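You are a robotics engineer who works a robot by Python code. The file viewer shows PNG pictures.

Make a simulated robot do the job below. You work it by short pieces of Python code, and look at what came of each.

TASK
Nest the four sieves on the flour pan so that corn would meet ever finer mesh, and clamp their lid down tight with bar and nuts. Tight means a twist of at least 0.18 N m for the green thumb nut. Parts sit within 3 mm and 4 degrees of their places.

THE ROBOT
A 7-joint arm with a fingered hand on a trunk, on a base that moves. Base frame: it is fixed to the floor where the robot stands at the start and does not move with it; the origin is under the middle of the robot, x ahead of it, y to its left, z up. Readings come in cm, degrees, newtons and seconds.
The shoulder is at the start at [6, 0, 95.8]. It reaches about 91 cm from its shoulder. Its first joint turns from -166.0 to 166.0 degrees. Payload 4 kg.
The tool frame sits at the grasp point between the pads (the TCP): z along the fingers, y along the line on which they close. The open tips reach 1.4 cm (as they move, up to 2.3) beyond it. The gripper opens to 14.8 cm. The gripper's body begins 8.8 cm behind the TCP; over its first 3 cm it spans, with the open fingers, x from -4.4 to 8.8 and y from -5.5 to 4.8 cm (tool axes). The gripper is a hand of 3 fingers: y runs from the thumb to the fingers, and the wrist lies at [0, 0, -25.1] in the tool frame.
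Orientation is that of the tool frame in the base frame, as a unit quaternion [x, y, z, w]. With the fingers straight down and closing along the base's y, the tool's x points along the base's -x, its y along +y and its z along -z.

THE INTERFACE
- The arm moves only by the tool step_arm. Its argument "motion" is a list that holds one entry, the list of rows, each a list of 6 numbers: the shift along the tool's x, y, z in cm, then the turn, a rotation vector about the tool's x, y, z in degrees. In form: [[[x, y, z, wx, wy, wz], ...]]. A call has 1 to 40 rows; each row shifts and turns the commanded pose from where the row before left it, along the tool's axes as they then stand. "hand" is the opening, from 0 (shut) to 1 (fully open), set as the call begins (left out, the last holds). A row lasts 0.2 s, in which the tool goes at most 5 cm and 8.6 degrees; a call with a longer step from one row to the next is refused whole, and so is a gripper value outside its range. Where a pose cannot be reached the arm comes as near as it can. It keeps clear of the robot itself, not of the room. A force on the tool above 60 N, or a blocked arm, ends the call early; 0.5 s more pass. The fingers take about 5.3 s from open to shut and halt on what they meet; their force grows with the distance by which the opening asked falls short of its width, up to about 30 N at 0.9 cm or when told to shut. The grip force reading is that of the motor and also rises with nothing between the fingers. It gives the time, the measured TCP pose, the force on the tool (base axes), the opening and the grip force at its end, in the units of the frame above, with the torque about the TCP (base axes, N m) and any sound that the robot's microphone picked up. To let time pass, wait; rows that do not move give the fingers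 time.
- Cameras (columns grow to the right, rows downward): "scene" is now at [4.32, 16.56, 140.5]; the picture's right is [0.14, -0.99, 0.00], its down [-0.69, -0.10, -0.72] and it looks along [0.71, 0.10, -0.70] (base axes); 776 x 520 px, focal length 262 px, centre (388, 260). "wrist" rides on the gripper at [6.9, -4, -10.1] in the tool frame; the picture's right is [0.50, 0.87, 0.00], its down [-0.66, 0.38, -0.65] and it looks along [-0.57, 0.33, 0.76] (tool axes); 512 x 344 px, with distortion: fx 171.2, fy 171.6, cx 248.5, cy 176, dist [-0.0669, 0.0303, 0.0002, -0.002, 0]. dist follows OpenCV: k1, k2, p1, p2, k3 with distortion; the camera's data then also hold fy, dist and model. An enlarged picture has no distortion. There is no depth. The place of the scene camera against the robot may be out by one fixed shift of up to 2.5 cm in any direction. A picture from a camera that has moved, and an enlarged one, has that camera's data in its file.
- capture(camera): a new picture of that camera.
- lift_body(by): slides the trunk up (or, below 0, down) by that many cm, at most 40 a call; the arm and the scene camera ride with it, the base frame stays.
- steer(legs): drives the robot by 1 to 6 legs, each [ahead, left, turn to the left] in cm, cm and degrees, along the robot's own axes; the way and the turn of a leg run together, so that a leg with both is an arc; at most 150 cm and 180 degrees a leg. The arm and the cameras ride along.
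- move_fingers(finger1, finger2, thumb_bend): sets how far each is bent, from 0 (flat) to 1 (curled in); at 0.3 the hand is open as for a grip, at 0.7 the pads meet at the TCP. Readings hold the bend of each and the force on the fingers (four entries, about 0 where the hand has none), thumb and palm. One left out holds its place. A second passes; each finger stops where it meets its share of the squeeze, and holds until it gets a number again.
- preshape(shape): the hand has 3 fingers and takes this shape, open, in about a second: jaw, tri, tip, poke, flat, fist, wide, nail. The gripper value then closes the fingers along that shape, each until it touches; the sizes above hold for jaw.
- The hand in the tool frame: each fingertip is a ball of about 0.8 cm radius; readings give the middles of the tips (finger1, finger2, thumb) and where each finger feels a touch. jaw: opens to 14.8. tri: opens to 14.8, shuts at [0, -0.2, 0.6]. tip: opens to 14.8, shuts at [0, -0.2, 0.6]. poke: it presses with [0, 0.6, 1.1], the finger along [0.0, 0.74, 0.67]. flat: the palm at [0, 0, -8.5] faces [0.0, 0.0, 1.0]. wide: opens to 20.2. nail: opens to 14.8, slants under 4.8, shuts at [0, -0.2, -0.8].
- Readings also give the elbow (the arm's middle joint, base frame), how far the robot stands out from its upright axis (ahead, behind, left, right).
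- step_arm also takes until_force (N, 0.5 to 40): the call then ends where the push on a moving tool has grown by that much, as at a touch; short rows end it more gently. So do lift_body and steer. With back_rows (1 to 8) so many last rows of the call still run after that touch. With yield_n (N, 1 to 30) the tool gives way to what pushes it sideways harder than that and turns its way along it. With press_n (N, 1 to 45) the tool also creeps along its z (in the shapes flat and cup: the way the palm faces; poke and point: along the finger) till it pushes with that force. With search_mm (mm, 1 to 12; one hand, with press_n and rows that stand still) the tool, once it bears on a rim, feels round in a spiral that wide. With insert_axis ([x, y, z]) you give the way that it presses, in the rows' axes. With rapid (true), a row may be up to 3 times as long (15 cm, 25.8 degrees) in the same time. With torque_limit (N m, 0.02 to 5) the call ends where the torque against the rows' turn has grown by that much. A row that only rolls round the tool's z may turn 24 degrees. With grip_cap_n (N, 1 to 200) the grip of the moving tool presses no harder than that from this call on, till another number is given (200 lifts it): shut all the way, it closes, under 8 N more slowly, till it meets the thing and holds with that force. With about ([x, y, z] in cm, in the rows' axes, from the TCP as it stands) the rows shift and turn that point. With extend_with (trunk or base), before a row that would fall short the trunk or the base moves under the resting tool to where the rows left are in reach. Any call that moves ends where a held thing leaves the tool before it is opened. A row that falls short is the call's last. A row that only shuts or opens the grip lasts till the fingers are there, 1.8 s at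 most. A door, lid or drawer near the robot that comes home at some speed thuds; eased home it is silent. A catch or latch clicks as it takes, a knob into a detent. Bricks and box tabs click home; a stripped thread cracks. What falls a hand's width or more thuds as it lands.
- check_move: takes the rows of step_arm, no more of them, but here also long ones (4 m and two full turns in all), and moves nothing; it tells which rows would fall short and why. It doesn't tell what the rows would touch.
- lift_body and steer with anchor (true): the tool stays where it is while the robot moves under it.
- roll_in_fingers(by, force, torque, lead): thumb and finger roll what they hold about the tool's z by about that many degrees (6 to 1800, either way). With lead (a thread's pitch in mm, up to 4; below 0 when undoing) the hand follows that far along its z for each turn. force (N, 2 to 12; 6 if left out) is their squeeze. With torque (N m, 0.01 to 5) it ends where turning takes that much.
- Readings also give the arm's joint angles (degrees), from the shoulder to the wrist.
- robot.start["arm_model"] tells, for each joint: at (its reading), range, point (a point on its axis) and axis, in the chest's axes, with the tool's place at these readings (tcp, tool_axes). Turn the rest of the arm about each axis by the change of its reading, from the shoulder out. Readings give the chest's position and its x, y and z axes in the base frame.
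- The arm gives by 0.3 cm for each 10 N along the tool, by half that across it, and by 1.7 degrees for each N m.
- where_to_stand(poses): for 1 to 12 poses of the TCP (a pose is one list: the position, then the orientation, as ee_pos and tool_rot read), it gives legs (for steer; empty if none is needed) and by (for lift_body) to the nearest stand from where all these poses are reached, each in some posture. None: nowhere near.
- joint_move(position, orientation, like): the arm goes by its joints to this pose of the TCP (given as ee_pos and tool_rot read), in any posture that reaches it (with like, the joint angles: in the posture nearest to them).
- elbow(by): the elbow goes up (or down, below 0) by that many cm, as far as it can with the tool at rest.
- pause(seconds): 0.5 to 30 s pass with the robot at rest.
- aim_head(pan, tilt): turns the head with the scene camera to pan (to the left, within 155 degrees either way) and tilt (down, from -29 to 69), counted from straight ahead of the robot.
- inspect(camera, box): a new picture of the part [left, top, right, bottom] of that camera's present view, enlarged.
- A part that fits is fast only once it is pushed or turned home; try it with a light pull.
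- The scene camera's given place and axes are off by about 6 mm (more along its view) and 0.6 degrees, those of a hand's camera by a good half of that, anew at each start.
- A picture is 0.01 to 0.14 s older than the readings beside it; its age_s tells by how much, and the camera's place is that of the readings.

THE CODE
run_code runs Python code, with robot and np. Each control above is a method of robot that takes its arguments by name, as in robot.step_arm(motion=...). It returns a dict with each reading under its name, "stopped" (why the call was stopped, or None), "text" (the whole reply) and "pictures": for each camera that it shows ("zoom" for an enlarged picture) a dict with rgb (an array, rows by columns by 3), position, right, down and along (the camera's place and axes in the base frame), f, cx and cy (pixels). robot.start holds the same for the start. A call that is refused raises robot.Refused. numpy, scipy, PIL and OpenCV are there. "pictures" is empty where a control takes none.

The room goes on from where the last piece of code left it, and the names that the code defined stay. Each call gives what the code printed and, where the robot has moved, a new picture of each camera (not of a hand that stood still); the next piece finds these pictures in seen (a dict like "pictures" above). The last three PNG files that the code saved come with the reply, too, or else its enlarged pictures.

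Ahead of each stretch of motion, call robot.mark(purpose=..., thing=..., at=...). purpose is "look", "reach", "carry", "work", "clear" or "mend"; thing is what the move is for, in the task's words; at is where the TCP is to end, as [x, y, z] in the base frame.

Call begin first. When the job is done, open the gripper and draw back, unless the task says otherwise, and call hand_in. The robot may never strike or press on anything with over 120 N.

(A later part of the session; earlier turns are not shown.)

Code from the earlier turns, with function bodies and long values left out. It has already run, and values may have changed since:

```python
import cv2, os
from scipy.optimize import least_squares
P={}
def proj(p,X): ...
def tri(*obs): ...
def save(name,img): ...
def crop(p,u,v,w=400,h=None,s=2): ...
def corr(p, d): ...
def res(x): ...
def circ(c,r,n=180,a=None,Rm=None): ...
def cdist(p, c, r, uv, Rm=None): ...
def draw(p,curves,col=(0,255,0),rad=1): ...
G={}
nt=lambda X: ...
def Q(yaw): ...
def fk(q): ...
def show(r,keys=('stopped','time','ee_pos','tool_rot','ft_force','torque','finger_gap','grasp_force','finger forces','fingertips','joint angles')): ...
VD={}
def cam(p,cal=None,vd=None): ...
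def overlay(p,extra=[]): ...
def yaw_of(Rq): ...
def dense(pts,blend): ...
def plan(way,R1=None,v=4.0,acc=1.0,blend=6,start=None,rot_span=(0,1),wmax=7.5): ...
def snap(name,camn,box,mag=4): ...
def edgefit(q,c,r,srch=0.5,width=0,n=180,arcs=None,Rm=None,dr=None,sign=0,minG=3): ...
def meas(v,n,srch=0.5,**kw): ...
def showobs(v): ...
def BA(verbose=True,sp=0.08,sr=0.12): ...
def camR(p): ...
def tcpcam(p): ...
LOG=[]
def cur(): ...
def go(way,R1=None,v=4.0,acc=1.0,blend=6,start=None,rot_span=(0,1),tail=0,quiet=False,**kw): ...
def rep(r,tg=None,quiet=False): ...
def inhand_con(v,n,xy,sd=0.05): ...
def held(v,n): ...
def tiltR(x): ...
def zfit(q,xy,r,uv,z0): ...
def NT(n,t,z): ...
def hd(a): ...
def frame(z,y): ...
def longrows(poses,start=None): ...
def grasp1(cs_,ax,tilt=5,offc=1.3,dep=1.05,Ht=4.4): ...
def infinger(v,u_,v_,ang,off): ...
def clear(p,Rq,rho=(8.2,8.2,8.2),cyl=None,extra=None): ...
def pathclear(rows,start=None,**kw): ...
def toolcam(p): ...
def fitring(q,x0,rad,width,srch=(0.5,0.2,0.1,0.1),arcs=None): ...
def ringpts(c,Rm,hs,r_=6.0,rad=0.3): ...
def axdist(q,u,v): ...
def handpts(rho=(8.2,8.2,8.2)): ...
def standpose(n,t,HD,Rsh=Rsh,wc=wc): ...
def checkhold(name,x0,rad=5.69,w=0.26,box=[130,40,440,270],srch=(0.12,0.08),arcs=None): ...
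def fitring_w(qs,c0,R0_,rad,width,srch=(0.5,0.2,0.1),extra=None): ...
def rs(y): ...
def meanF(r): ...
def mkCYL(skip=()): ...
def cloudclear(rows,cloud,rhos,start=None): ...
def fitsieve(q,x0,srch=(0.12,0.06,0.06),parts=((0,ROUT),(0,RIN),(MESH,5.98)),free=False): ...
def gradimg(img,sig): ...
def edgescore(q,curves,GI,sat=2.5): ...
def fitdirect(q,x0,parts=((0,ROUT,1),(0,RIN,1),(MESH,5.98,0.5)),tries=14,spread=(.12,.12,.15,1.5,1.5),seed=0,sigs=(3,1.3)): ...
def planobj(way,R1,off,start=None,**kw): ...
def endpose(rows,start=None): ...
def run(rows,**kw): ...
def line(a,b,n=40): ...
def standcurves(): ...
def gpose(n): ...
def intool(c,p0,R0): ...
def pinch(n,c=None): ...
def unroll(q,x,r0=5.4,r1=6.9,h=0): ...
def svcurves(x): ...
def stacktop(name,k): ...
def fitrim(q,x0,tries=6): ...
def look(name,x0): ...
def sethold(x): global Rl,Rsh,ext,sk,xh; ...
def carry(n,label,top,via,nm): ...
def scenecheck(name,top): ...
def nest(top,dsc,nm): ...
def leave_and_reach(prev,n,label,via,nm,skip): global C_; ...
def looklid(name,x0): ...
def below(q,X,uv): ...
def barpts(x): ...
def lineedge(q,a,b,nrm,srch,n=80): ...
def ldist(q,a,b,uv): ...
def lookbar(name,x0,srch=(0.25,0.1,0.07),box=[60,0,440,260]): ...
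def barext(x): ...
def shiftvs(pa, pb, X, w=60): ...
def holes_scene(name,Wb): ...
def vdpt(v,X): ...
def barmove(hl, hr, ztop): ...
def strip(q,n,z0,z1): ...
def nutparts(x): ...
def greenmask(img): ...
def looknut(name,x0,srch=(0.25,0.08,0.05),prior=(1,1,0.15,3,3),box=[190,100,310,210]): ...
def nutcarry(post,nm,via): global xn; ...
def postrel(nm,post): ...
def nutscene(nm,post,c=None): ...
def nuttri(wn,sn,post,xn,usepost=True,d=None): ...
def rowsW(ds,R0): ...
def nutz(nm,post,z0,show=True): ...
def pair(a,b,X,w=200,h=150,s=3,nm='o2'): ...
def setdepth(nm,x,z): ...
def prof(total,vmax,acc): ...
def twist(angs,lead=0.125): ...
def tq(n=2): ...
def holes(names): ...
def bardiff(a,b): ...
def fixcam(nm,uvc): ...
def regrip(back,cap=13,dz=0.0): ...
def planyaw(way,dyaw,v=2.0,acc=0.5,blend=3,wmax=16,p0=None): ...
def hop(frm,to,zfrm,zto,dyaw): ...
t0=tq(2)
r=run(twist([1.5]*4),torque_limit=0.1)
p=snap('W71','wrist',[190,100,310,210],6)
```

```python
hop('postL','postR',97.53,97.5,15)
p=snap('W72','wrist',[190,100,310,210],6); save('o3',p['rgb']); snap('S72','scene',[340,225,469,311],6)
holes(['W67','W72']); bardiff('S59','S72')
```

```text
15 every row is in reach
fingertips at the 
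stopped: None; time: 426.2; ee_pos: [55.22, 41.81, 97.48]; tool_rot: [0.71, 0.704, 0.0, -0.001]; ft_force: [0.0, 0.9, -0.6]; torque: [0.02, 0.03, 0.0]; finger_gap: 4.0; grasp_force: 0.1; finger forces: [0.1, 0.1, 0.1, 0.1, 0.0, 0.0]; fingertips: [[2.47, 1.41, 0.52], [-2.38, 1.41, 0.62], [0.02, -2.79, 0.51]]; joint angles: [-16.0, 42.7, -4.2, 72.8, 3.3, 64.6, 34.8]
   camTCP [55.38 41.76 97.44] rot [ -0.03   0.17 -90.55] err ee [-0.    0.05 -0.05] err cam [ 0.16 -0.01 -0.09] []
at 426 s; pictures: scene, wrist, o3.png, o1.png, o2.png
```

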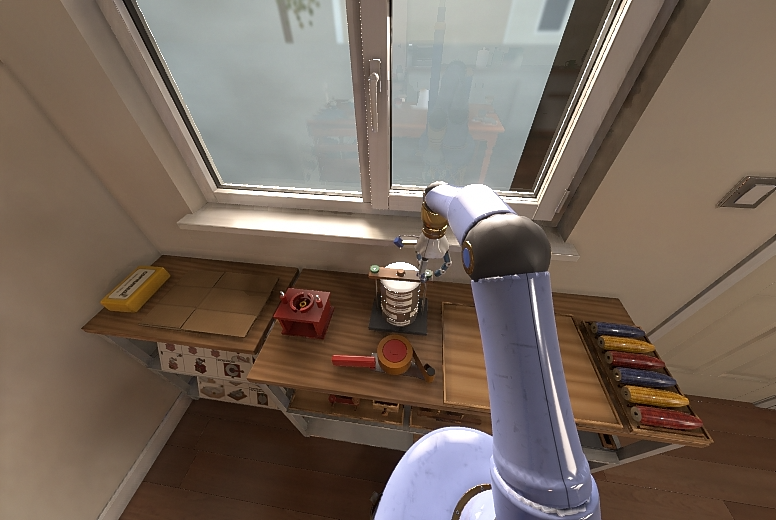

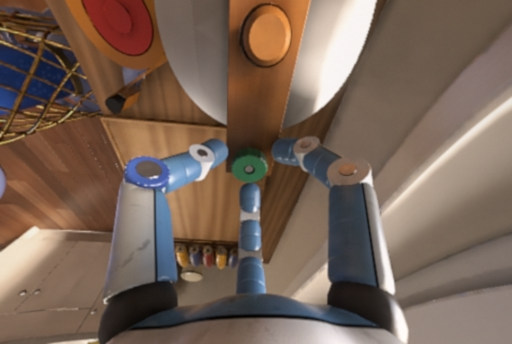

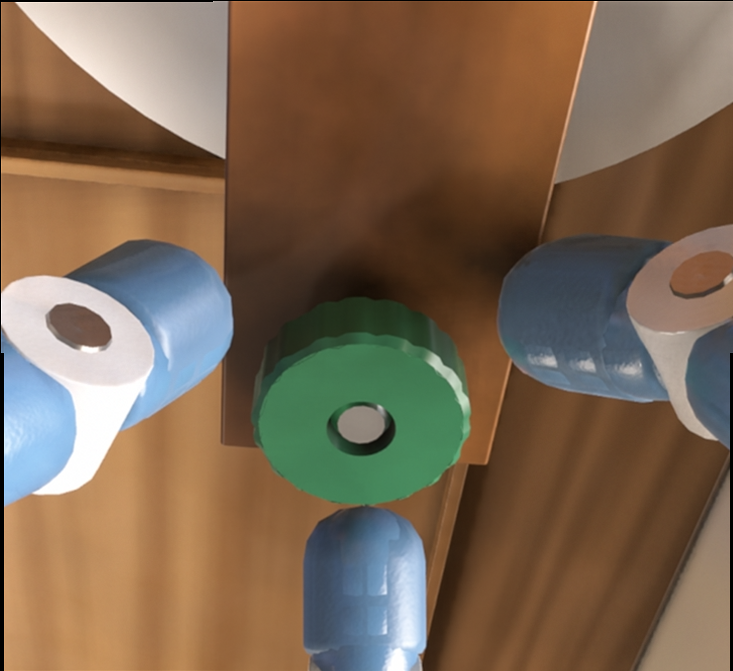

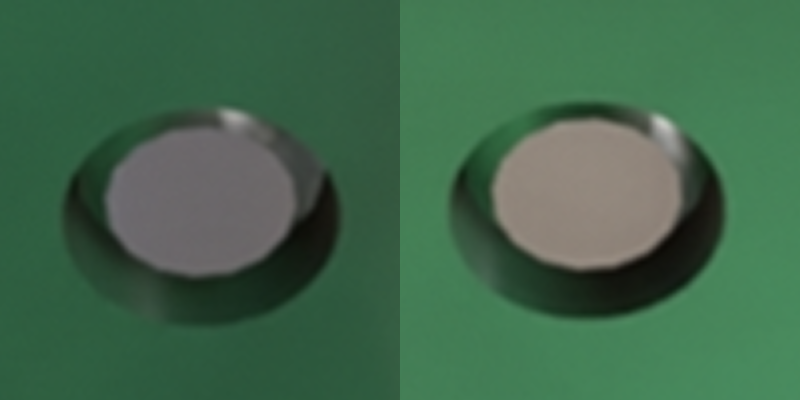

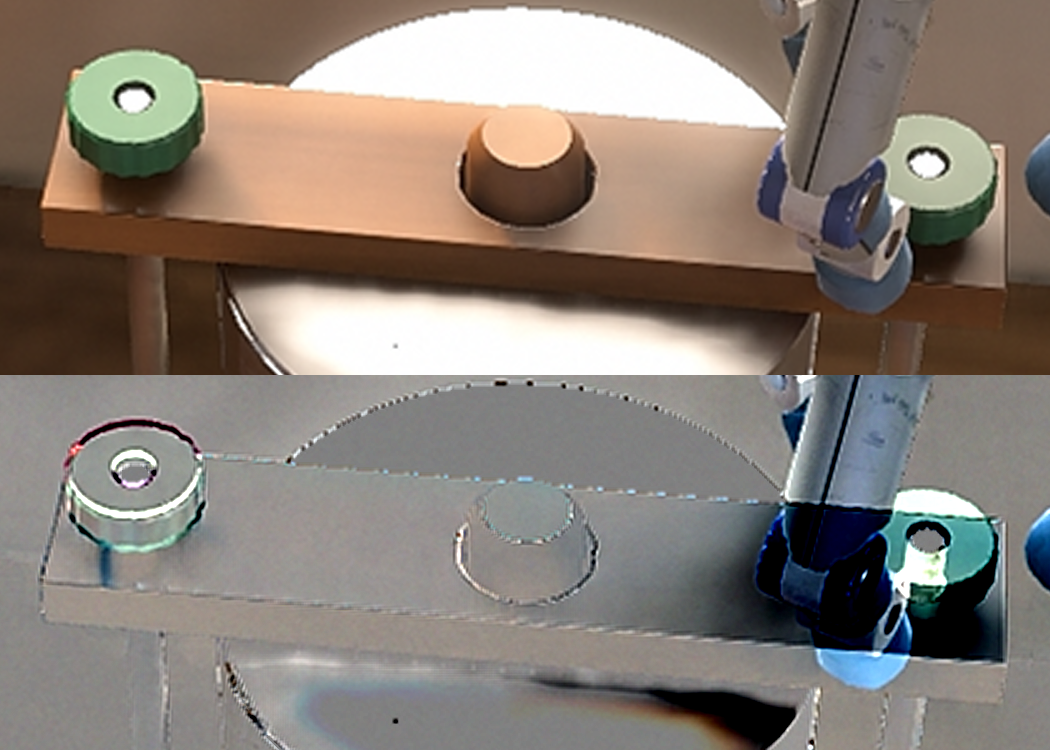

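```python
robot.mark(purpose='work',thing='green thumb nut',at=[55.27,41.94,97.47])
r=robot.step_arm(motion=[[[-0.02,-0.04,0,0,0,0]]*2+[[0.]*6]*5],hand=0,grip_cap_n=16); rep(r)
snap('W73','wrist',[190,100,310,210],6)
r=run(twist([1,2]+[2.5]*24),torque_limit=0.22); print(tq(3))
p=snap('W74','wrist',[190,100,310,210],6)
save('o1',np.hstack([crop(P[n_],370,400,300,300,2)['rgb'] for n_ in('W73','W74')]))
```

```text
stopped: None; time: 428.9; ee_pos: [55.25, 41.93, 97.3]; tool_rot: [0.711, 0.703, 0.001, -0.001]; ft_force: [1.1, -0.7, 0.3]; torque: [-0.01, 0.01, -0.05]; finger_gap: 2.57; grasp_force: 15.6; finger forces: [11.2, 11.4, 0.1, 0.0, 10.1, 0.0]; fingertips: [[1.71, 1.05, 0.52], [-1.61, 0.9, 0.56], [0.04, -2.02, 0.52]]; joint angles: [-16.1, 42.6, -4.3, 73.2, 3.3, 64.3, 34.9]
   camTCP [55.31 41.76 97.35] rot [  0.09   0.04 -90.6 ] ['mean force: [0.83, -0.69, 0.07]', 'touch: [[1.32, 0.63, 0.53], [-1.14, 0.67, 0.63], [-0.04, -1.39, 0.43]]']
stopped: stopped in row 17: the torque grew by the amount asked; the commanded pose is now the measured one; time: 434.3; ee_pos: [55.24, 41.93, 97.29]; tool_rot: [0.891, 0.455, 0.0, 0.001]; ft_force: [0.1, -0.7, 0.0]; torque: [-0.03, 0.04, 0.23]; finger_gap: 2.44; grasp_force: 15.8; finger forces: [12.7, 15.2, 0.1, 0.1, 13.8, 0.0]; fingertips: [[1.6, 0.97, 0.45], [-1.61, 0.9, 0.56], [0.01, -1.96, 0.46]]; joint angles: [-20.7, 43.0, -12.0, 73.2, 9.0, 64.7, 66.8]
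   camTCP [55.27 41.75 97.36] rot [   0.07   -0.13 -125.89] err ee [-0.07  0.17 -0.04] err cam [-0.05 -0.01  0.03] ['touch: [[1.15, 0.72, 0.52], [-1.11, 0.55, 0.59], [-0.03, -1.38, 0.5]]']
[[-0.03  0.02  0.19  0.41 -0.09  0.21]
 [ 0.01  0.01  0.17  0.43 -0.24  0.55]
 [-0.01  0.02  0.18  0.25 -0.13  0.56]]
at 436 s; pictures: scene, wrist, o1.png
```

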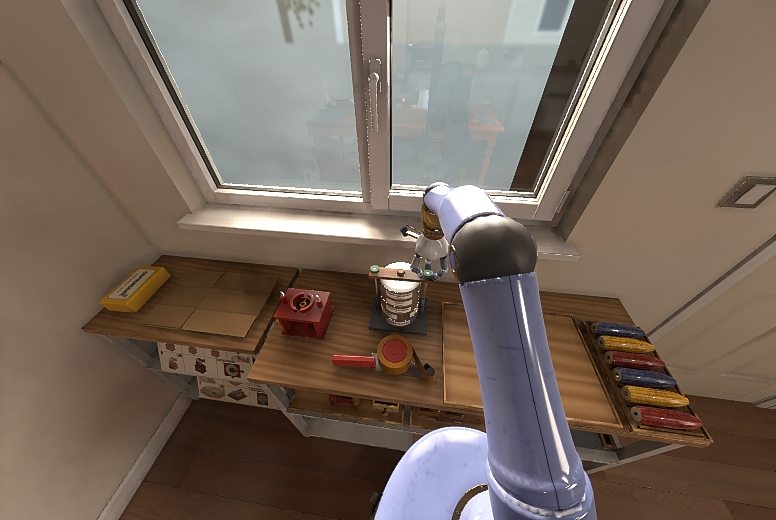

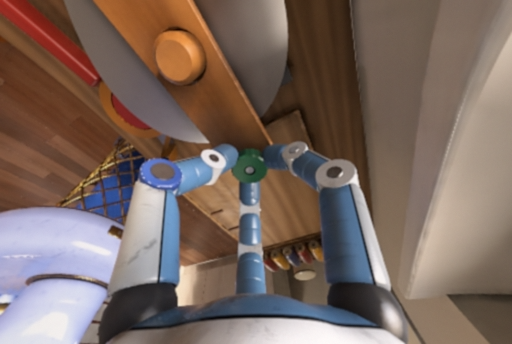

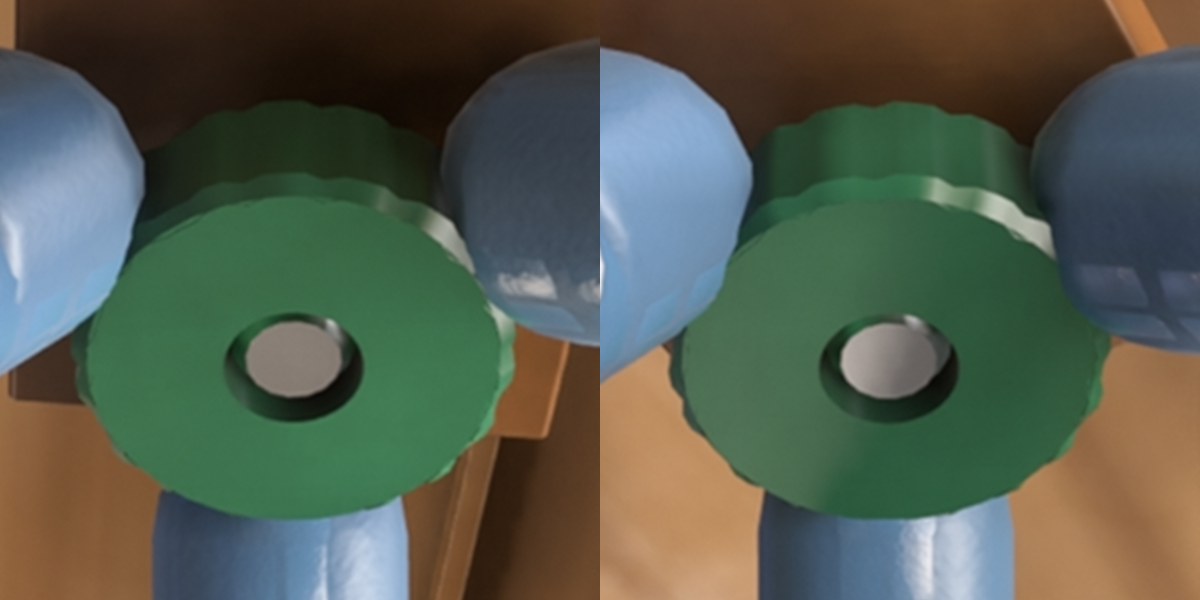

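```python
r=run(twist([1.5]*12,0),torque_limit=0.11,grip_cap_n=18); print(tq(3))
p=snap('W75','wrist',[190,100,310,210],6)
save('o1',np.hstack([crop(P[n_],370,400,300,300,2)['rgb'] for n_ in('W74','W75')])); snap('S75','scene',[340,225,469,311],6); bardiff('S72','S75')
```

```text
stopped: None; time: 439.3; ee_pos: [55.23, 41.94, 97.31]; tool_rot: [0.95, 0.311, 0.001, 0.001]; ft_force: [1.1, -0.2, -0.1]; torque: [-0.04, 0.02, 0.12]; finger_gap: 2.48; grasp_force: 17.9; finger forces: [14.6, 17.5, 0.1, 0.0, 14.9, 0.0]; fingertips: [[1.52, 1.01, 0.56], [-1.59, 0.84, 0.66], [0.01, -1.96, 0.46]]; joint angles: [-23.1, 43.3, -15.9, 73.2, 11.8, 64.9, 82.9]
   camTCP [55.13 41.82 97.37] rot [   0.24   -0.17 -143.8 ] err ee [-0.04  0.2  -0.05] err cam [-0.14  0.08  0.01] ['touch: [[1.09, 0.65, 0.48], [-1.12, 0.61, 0.58], [-0.01, -1.36, 0.47]]']
[[-0.03  0.02  0.08 -0.09 -0.43 -0.09]
 [-0.03  0.03  0.07 -0.62 -0.26 -0.06]
 [-0.04  0.06  0.04 -0.57 -0.74 -0.22]]
at 441 s; pictures: scene, wrist, o1.png, o2.png
```

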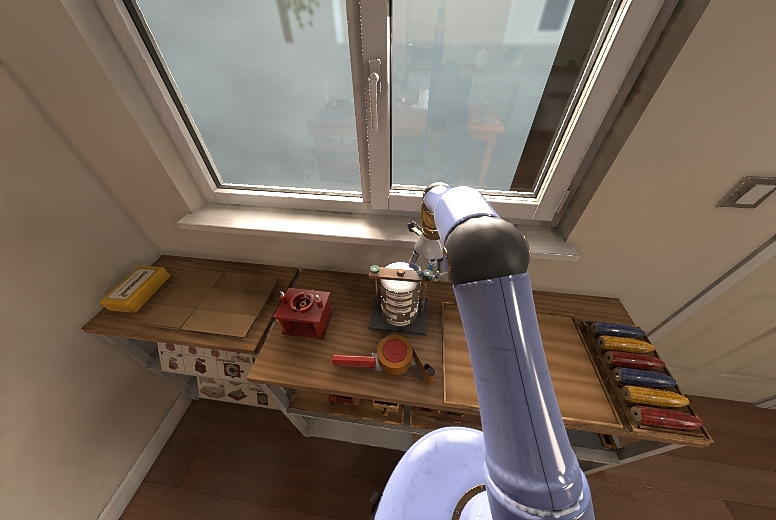

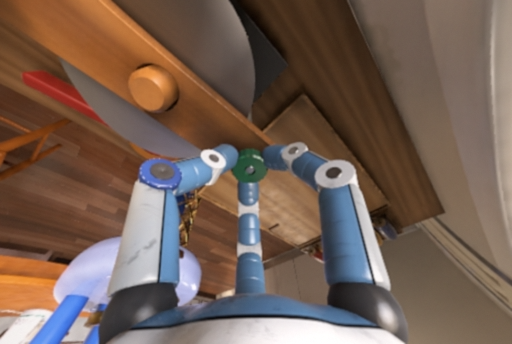

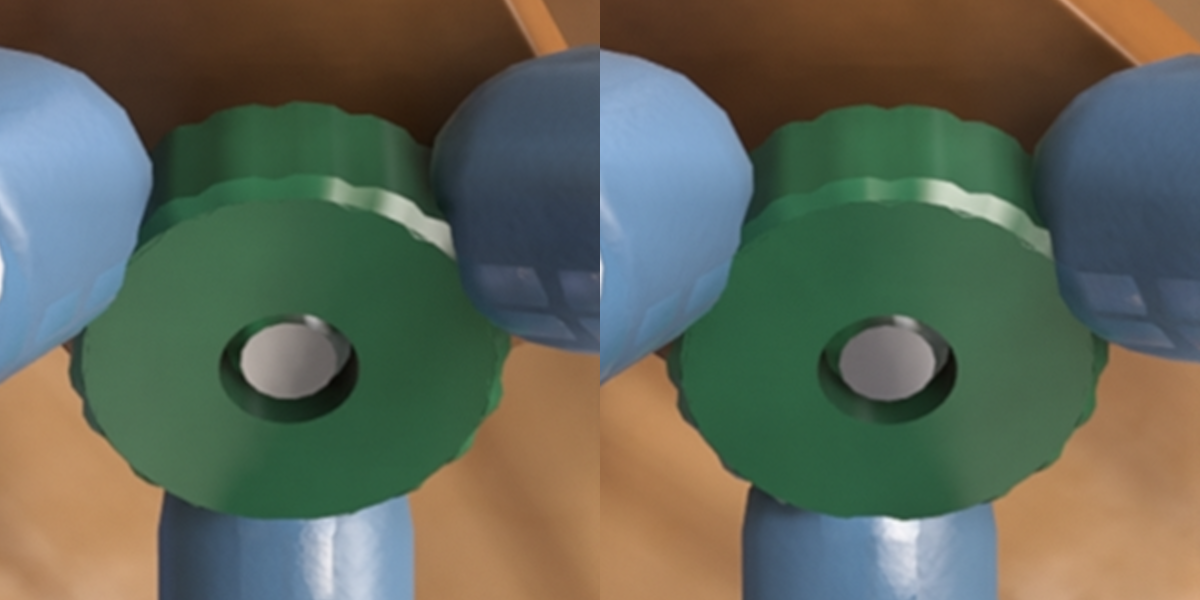

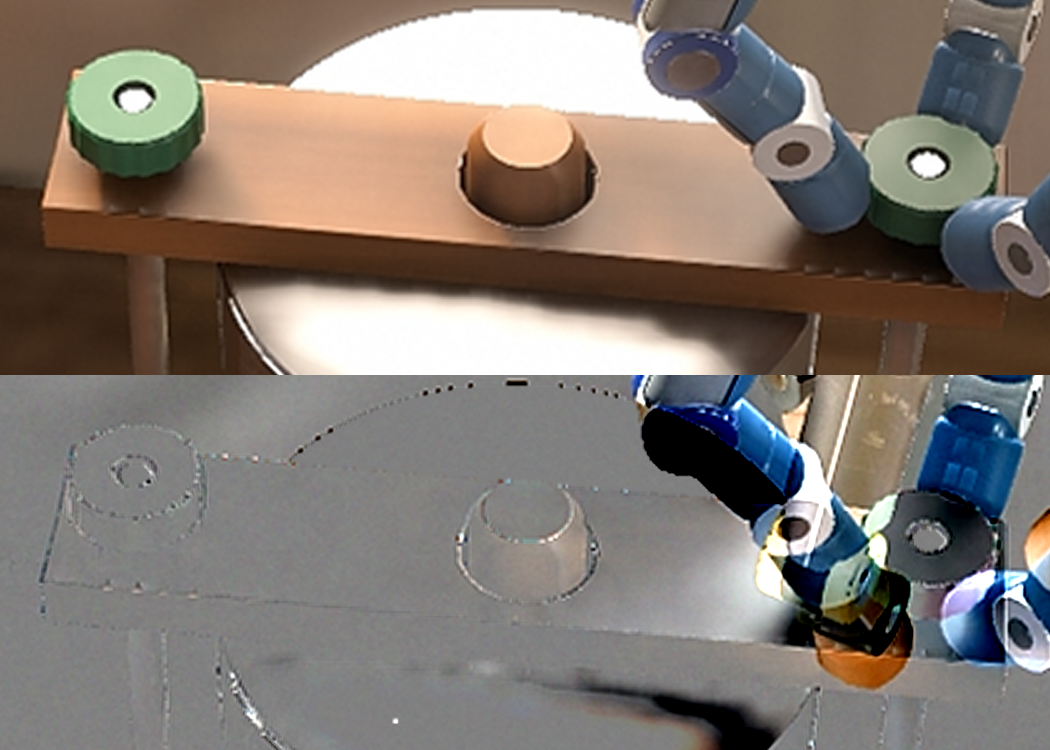

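```python
print(r['text']); print([ (L[0]['time'],L[0].get('sound'),L[0].get('sounds')) for L in LOG[-8:]], set(k for L in LOG for k in L[0]))
def knurl(nm):
    q=toolcam(P[nm]); c=np.array([-0.03,0.0,0.28]); 
    for s_ in(0.2,0.05):
        a=edgefit(q,c,0.425,s_,0,dr=0.015,n=60,sign=1,minG=1); o=least_squares(lambda y:cdist(q,np.r_[y,c[2]],0.425,a),c[:2],loss='cauchy'); c[:2]=o.x
    yaw=yaw_of(tcpcam(P[nm])[1])[2]
    th=np.radians(np.arange(-80,20,0.1)); zz=np.arange(-0.2,1.3,0.01)
    X=c+np.stack([1.3*np.cos(th)[None,:]+0*zz[:,None],1.3*np.sin(th)[None,:]+0*zz[:,None],zz[:,None]+0*th[None,:]],-1)
    uv=proj(q,X.reshape(-1,3)).reshape(len(zz),len(th),2).astype(np.float32); im=cv2.remap(q['rgb'],uv[...,0],uv[...,1],cv2.INTER_CUBIC)
    im=np.clip(im.astype(float)*110/np.median(im[50:100,300:700,1]),0,255).astype(np.uint8)
    for k in range(0,1000,100): cv2.line(im,(k,0),(k,8),(255,255,255),1)
    cv2.putText(im,'%s %.1f'%(nm,yaw),(5,60),0,0.7,(255,0,0),2); return im
save('o1',np.vstack([knurl(n_) for n_ in('W70','W71','W67','W72','W73','W74','W75')]))
```

```text
time: 439.3
ee_pos: [55.23, 41.94, 97.31]
tool_rot: [0.95, 0.311, 0.001, 0.001]
ft_force: [1.1, -0.2, -0.1]
torque: [-0.04, 0.02, 0.12]
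finger_gap: 2.48
grasp_force: 17.9
shape: tip
bend: [0.65, 0.65, 0.63]
finger forces: [14.6, 17.5, 0.1, 0.0, 14.9, 0.0]
fingertips: [[1.52, 1.01, 0.56], [-1.59, 0.84, 0.66], [0.01, -1.96, 0.46]]
touch: [[1.09, 0.65, 0.48], [-1.12, 0.61, 0.58], [-0.01, -1.36, 0.47]]
joint angles: [-23.1, 43.3, -15.9, 73.2, 11.8, 64.9, 82.9]
elbow: [28.33, 26.45, 132.56]
joints allow a turn about the tool's z of: [110.0, -290.0]
trunk travel left (down, up): [-54.4, 4.6]
robot x, y, heading: [4.12, 6.16, 23.0]
stands out: [68.9, 34.9, 33.7, 32.3]
chest position: [4.37, 6.17, 110.79]
chest axes: [[0.9221, 0.387, -0.0001], [-0.387, 0.9221, -0.0001], [0.0001, 0.0002, 1.0]]
head pan, tilt: [8.1, 44.1]
[(413.0, None, None), (418.3, None, None), (420.5, None, None), (422.9, None, None), (426.2, None, None), (428.9, None, None), (434.3, None, None), (439.3, None, None)] {'stands out', 'stopped in row 10', 'grasp_force', 'stopped in row 11', 'shape', "joints allow a turn about the tool's z of", 'stopped in row 17', 'trunk travel left (down, up)', 'stopped in row 24', 'robot x, y, heading', 'strokes', 'elbow', 'fingers rolled', 'touch', 'chest position', 'ft_force', 'mean force', 'finger forces', 'head pan, tilt', 'stopped', 'time', 'fingertips', 'joint angles', 'stopped in row 18', 'ee_pos', 'torque', 'tool_rot', 'bend', 'finger_gap', 'text', 'chest axes'}
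at 441 s; pictures: o1.png
```

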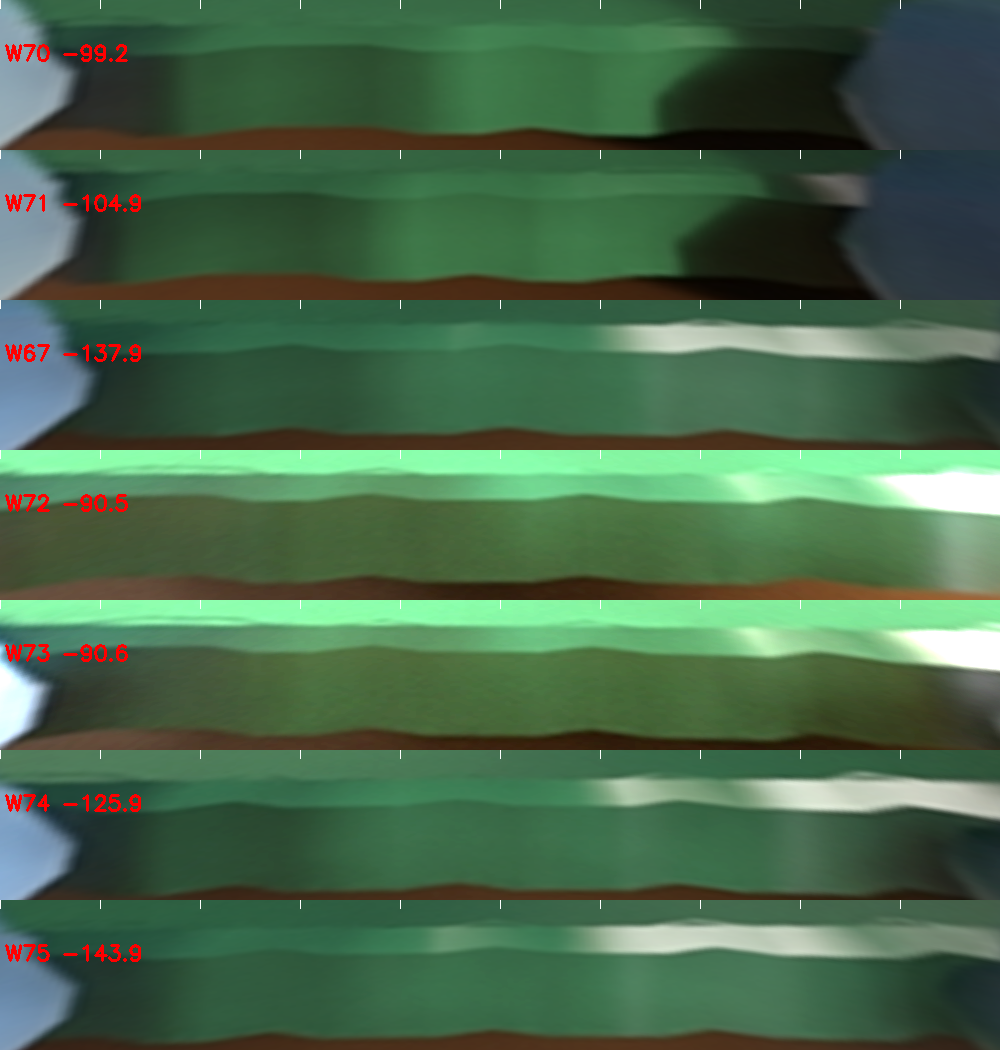

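```python
r=robot.step_arm(motion=[[[0.]*6]*3],hand=0,grip_cap_n=28); rep(r)
t0=r['torque'][2]
r=run(twist([1]+[2]*11,0),torque_limit=float(np.clip(0.29-t0,0.1,0.25))); print(tq(3))
p=snap('W76','wrist',[190,100,310,210],6)
save('o1',np.vstack([knurl(n_) for n_ in('W74','W75','W76')])); save('o3',p['rgb'])
```

```text
stopped: None; time: 441.6; ee_pos: [55.22, 41.96, 97.29]; tool_rot: [0.951, 0.309, 0.002, 0.001]; ft_force: [-1.7, 0.1, -0.2]; torque: [-0.02, -0.02, 0.02]; finger_gap: 2.51; grasp_force: 19.8; finger forces: [18.7, 21.4, 0.0, 0.0, 20.3, 0.0]; fingertips: [[1.52, 1.01, 0.56], [-1.59, 0.84, 0.66], [-0.04, -1.91, 0.4]]; joint angles: [-23.1, 43.4, -15.9, 73.3, 11.8, 64.8, 83.1]
   camTCP [55.11 41.84 97.35] rot [   0.26   -0.2  -143.96] ['mean force: [-0.67, -0.34, 0.13]', 'touch: [[1.23, 0.74, 0.46], [-1.23, 0.53, 0.58], [0.01, -1.46, 0.44]]']
stopped: None; time: 445.6; ee_pos: [55.11, 41.81, 97.29]; tool_rot: [0.993, 0.116, 0.001, 0.003]; ft_force: [-1.9, 0.8, -0.2]; torque: [-0.04, -0.02, 0.2]; finger_gap: 2.55; grasp_force: 27.6; finger forces: [24.6, 26.4, 0.0, 0.0, 25.5, 0.0]; fingertips: [[1.66, 0.86, 0.49], [-1.47, 0.91, 0.41], [0.01, -1.84, 0.33]]; joint angles: [-26.0, 44.0, -20.8, 73.3, 15.5, 65.5, 103.7]
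   camTCP [55.18 41.75 97.33] rot [   0.09   -0.38 -166.7 ] err ee [-0.   -0.03 -0.06] err cam [ 0.07 -0.09 -0.01] ['touch: [[1.2, 0.68, 0.5], [-1.1, 0.52, 0.47], [-0.03, -1.4, 0.43]]']
[[-0.05 -0.04  0.2  -1.58  0.61 -0.21]
 [ 0.02  0.    0.15 -1.71  1.21 -0.15]
 [-0.01  0.01  0.14 -1.3   1.37 -0.36]]
at 447 s; pictures: scene, wrist, o1.png, o3.png
```

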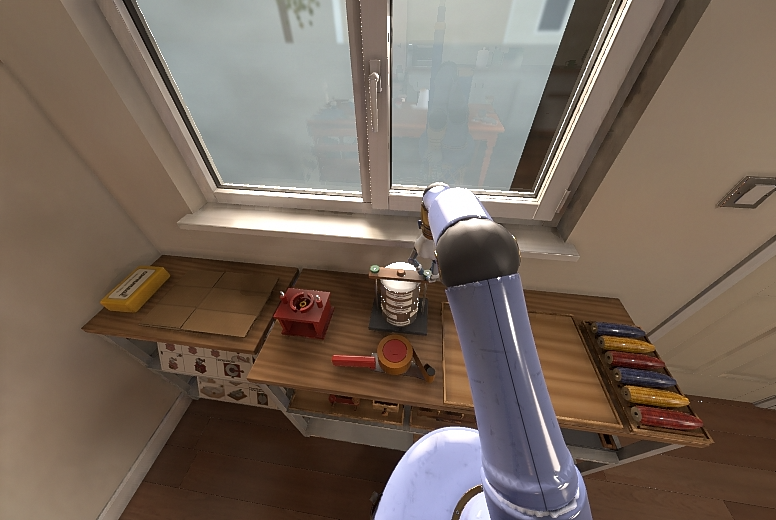

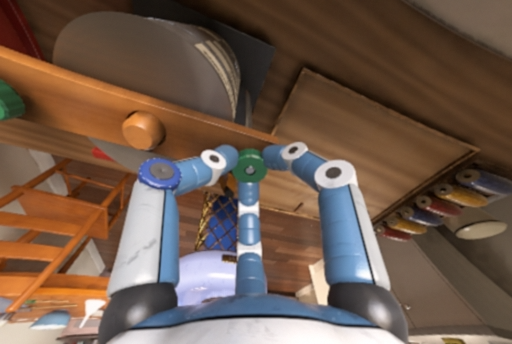

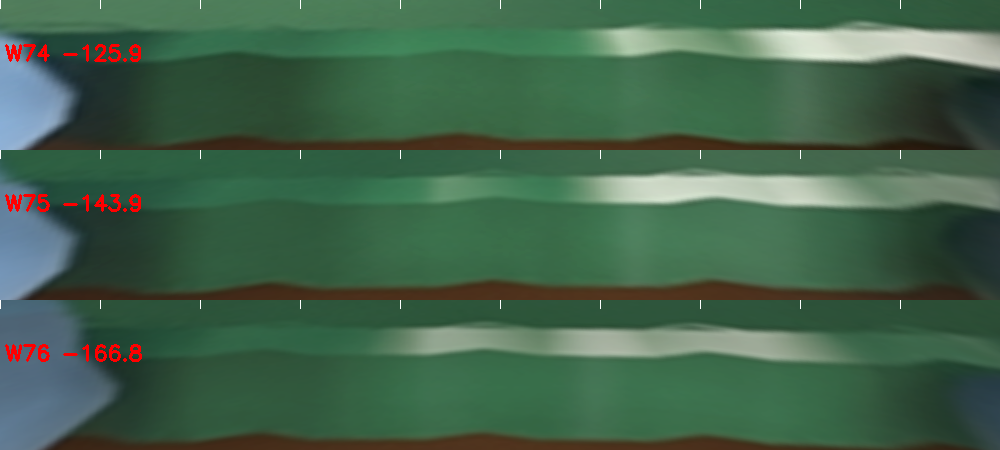

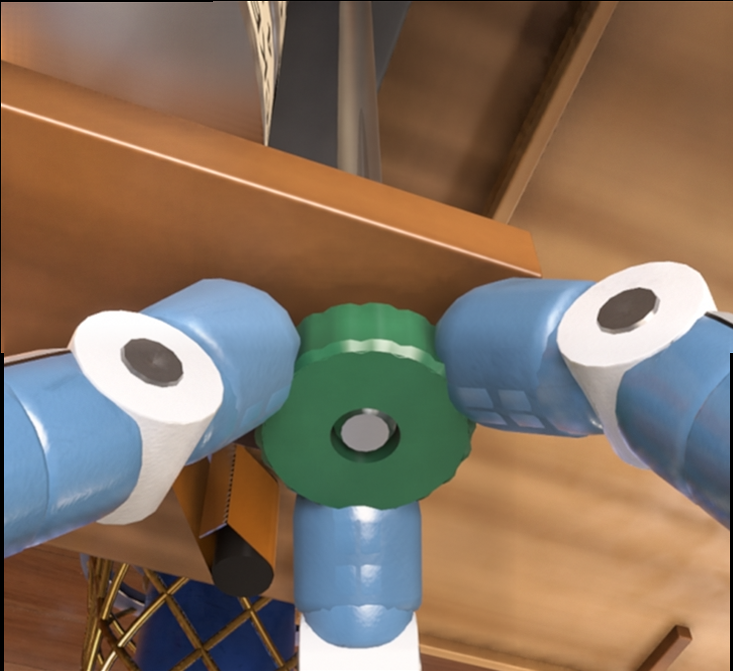

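```python
def depthfit(nm):
    q=toolcam(P[nm]); c=np.array([-0.03,0.0,0.2]); 
    for s_ in(0.2,0.05):
        a=edgefit(q,c,0.425,s_,0,dr=0.015,n=90,sign=1,minG=1); o=least_squares(lambda y:cdist(q,np.r_[y,c[2]],0.425,a),c[:2],loss='cauchy'); c[:2]=o.x
    q2=dict(q); im=q['rgb'].astype(float); q2['rgb']=np.dstack([im[...,0]]*3)
    d=c+[0,0,0.11]; b=edgefit(q2,d,0.295,0.05,0,dr=0.015,n=90,sign=-1,minG=2)
    o=least_squares(lambda y:cdist(q,c+[0.5*y[2],0.87*y[2],y[0]],y[1],b),[0.11,0.295,0],loss='cauchy'); return c,o.x,len(a),len(b)
def outline(nm):
    c=depthfit(nm)[0]; q=toolcam(P[nm]); yaw=yaw_of(tcpcam(P[nm])[1])[2]
    th=np.radians(np.arange(0,360,0.25)+yaw); rr=np.arange(1.0,1.5,0.005)
    X=c+np.stack([rr[:,None]*np.cos(th),rr[:,None]*np.sin(th),0.08+0*rr[:,None]*th],-1)
    uv=proj(q,X.reshape(-1,3)).reshape(len(rr),len(th),2).astype(np.float32); im=cv2.remap(q['rgb'],uv[...,0],uv[...,1],cv2.INTER_CUBIC)
    im=np.clip(im*1.4,0,255).astype(np.uint8); cv2.putText(im,nm,(5,20),0,0.6,(255,0,0),2); return im
for n_ in('W65','W67','W72','W73','W74','W75','W76','W69','W70','W71'):
    c,x,na,nb_=depthfit(n_); print(n_,np.round(c,3).tolist(),np.round(x,4).tolist(),na,nb_)
save('o1',np.vstack([outline(n_) for n_ in('W67','W72','W73','W74','W75','W76')]))
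snap('S76','scene',[340,225,469,311],6); ims=[]
for n_ in('S67','S68','S72','S75','S76'):
    qs=cam(P[n_],vd=VD['S1']); u,v=proj(qs,G['postR'][:3]-[0,0,0.5])[0]; ims.append(np.clip(crop(qs,u,v,64,64,5)['rgb']*1.5,0,255).astype(np.uint8))
save('o2',np.hstack(ims))
```

```text
W65 [-0.076, 0.027, 0.2] [0.124, 0.3069, 0.0172] 90 90
W67 [-0.017, -0.053, 0.2] [0.1028, 0.3046, 0.0116] 76 87
W72 [-0.008, -0.103, 0.2] [0.101, 0.3047, 0.0073] 83 87
W73 [-0.054, -0.003, 0.2] [0.1049, 0.3097, 0.0188] 83 89
W74 [-0.08, -0.015, 0.2] [0.1083, 0.3099, 0.0114] 82 82
W75 [-0.071, 0.002, 0.2] [0.0871, 0.308, -0.0175] 78 88
W76 [-0.095, -0.005, 0.2] [0.0907, 0.3096, 0.0169] 79 86
W69 [0.05, 0.02, 0.2] [0.1993, 0.3042, 0.0035] 79 90
W70 [0.046, -0.013, 0.2] [0.1365, 0.307, 0.0079] 83 90
W71 [-0.007, 0.13, 0.2] [0.1225, 0.3058, 0.012] 86 90
at 447 s; pictures: o1.png, o2.png
```

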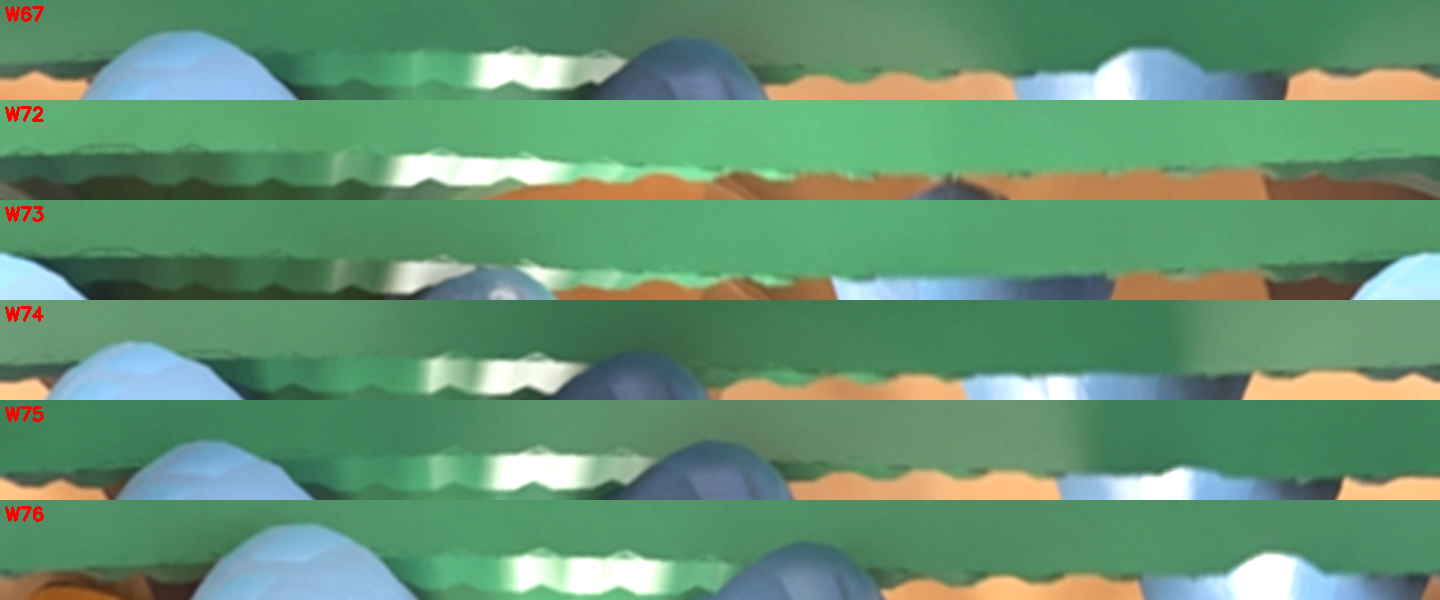

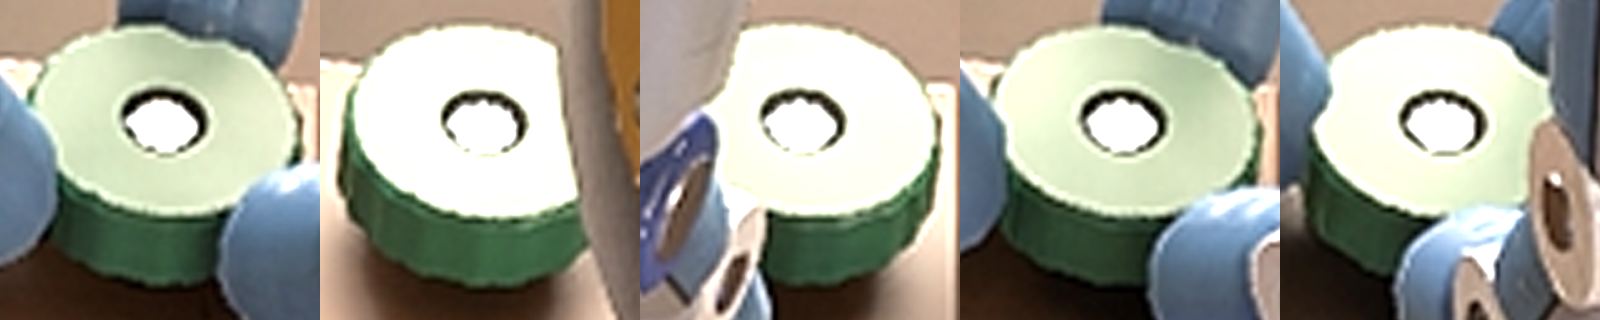

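```python
ims=[]
for n_ in('W73','W74','W75','W76'):
    c=depthfit(n_)[0]; q=toolcam(P[n_]); u,v=proj(q,c)[0]; im=crop(q,u-60,v-20,130,190,3)['rgb'].astype(float)
    g=im[...,1]; g=(g-cv2.GaussianBlur(g,(0,0),12))*7+128; ims.append(np.vstack([im,np.dstack([g]*3)]).clip(0,255).astype(np.uint8))
save('o1',np.hstack(ims)); print(LOG[0][0]['time'])
```

```text
12.9
at 447 s; pictures: o1.png
```

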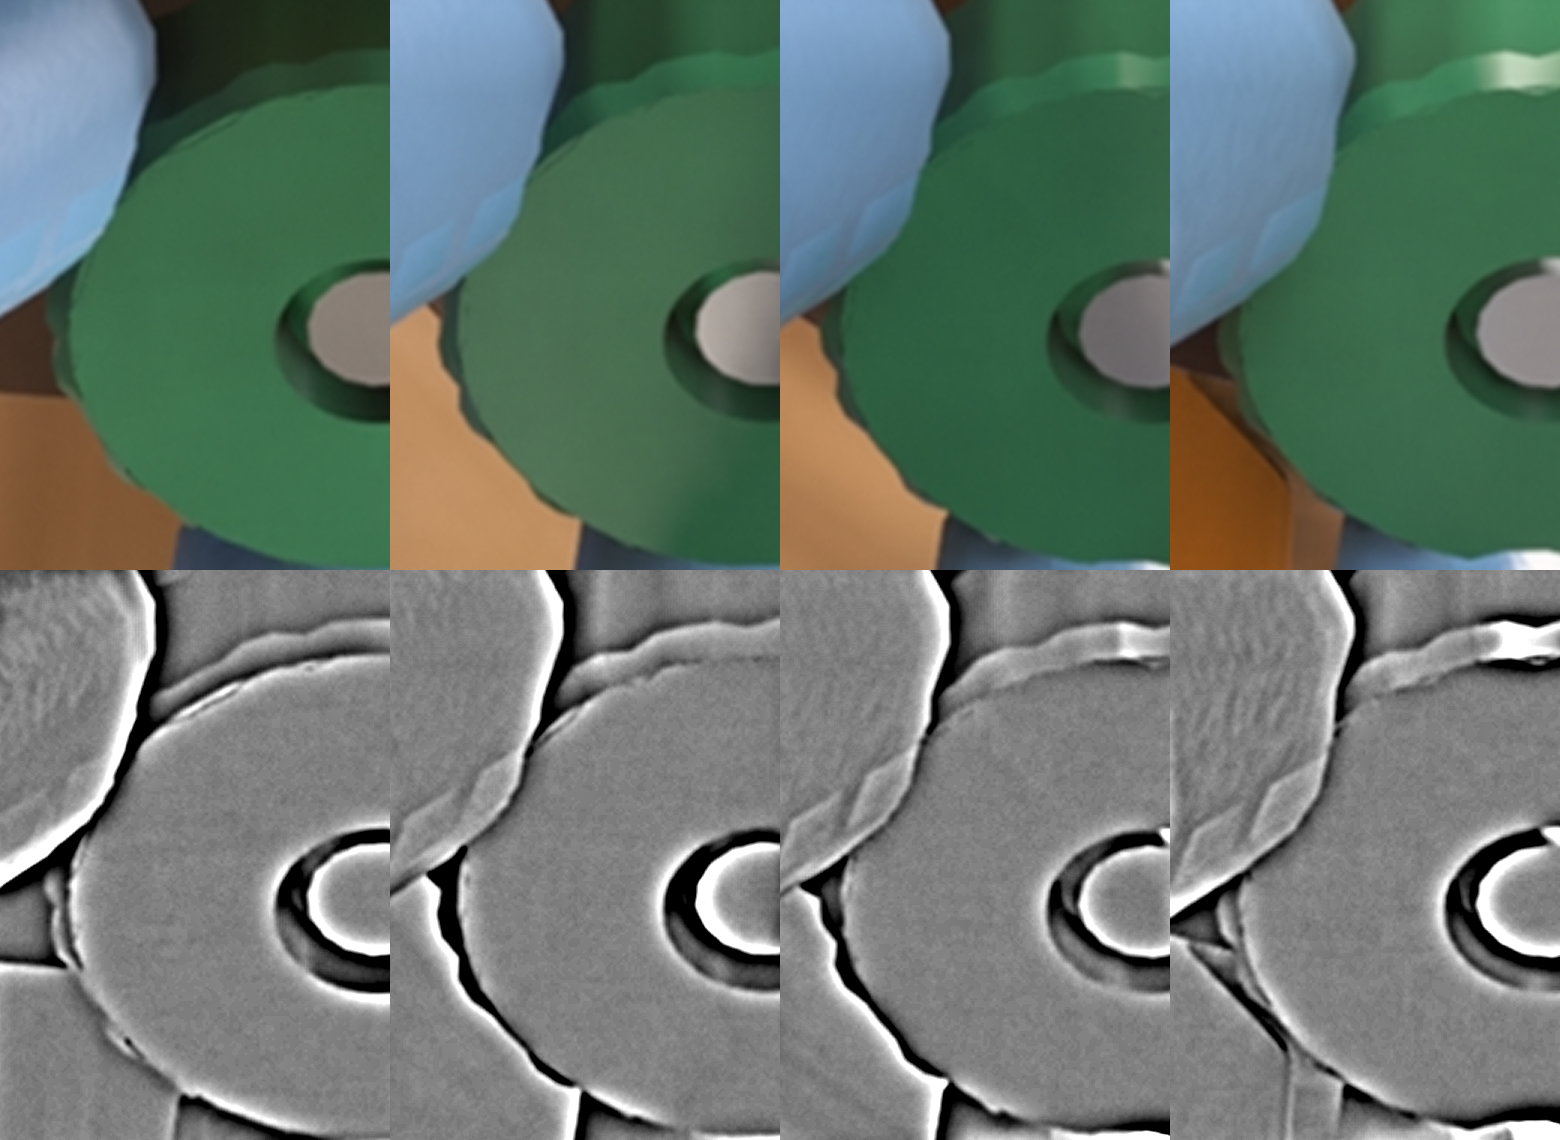

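```python
def tq(n=2):
    v=[]
    for i in range(n):
        r=robot.pause(seconds=0.5); v.append(list(r['torque'])+list(r.get('mean force',r['ft_force'])))
        ex=[l for l in r['text'].split('\n') if 'sound' in l or 'crack' in l or 'click' in l]
        if ex: print(ex)
    return np.array(v)
r=run(twist([1.5]+[3]*18,0.125),torque_limit=0.17); print(tq(3))
p=snap('W77','wrist',[190,100,310,210],6)
save('o1',np.vstack([knurl(n_) for n_ in('W75','W76','W77')])); save('o3',np.hstack([crop(P[n_],370,400,300,300,2)['rgb'] for n_ in('W76','W77')]))
print(depthfit('W77')); snap('S77','scene',[340,225,469,311],6); bardiff('S76','S77')
```

```text
stopped: stopped in row 14: the torque grew by the amount asked; the commanded pose is now the measured one; time: 452.8; ee_pos: [55.11, 41.85, 97.25]; tool_rot: [0.979, -0.202, 0.002, -0.001]; ft_force: [-2.0, 0.0, -0.2]; torque: [-0.03, 0.06, 0.27]; finger_gap: 2.55; grasp_force: 27.9; finger forces: [24.5, 27.7, 0.0, 0.1, 25.5, 0.0]; fingertips: [[1.57, 0.9, 0.51], [-1.57, 0.85, 0.54], [0.01, -1.84, 0.33]]; joint angles: [-30.3, 45.3, -28.4, 73.6, 21.6, 66.1, 136.5]
   camTCP [54.95 41.89 97.29] rot [ -0.27  -0.23 156.62] err ee [-0.09  0.1  -0.07] err cam [-0.25  0.14 -0.04] ['touch: [[1.18, 0.65, 0.47], [-1.27, 0.56, 0.47], [-0.05, -1.37, 0.36]]']
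[[-0.04  0.03  0.23 -1.12  0.95  0.44]
 [ 0.03  0.05  0.21 -0.4   0.24  0.22]
 [-0.01  0.01  0.19 -0.04 -0.13  0.02]]
(array([-0.11,  0.05,  0.2 ]), array([ 0.09,  0.31, -0.01]), 81, 84)
at 454 s; pictures: scene, wrist, o1.png, o3.png, o2.png
```

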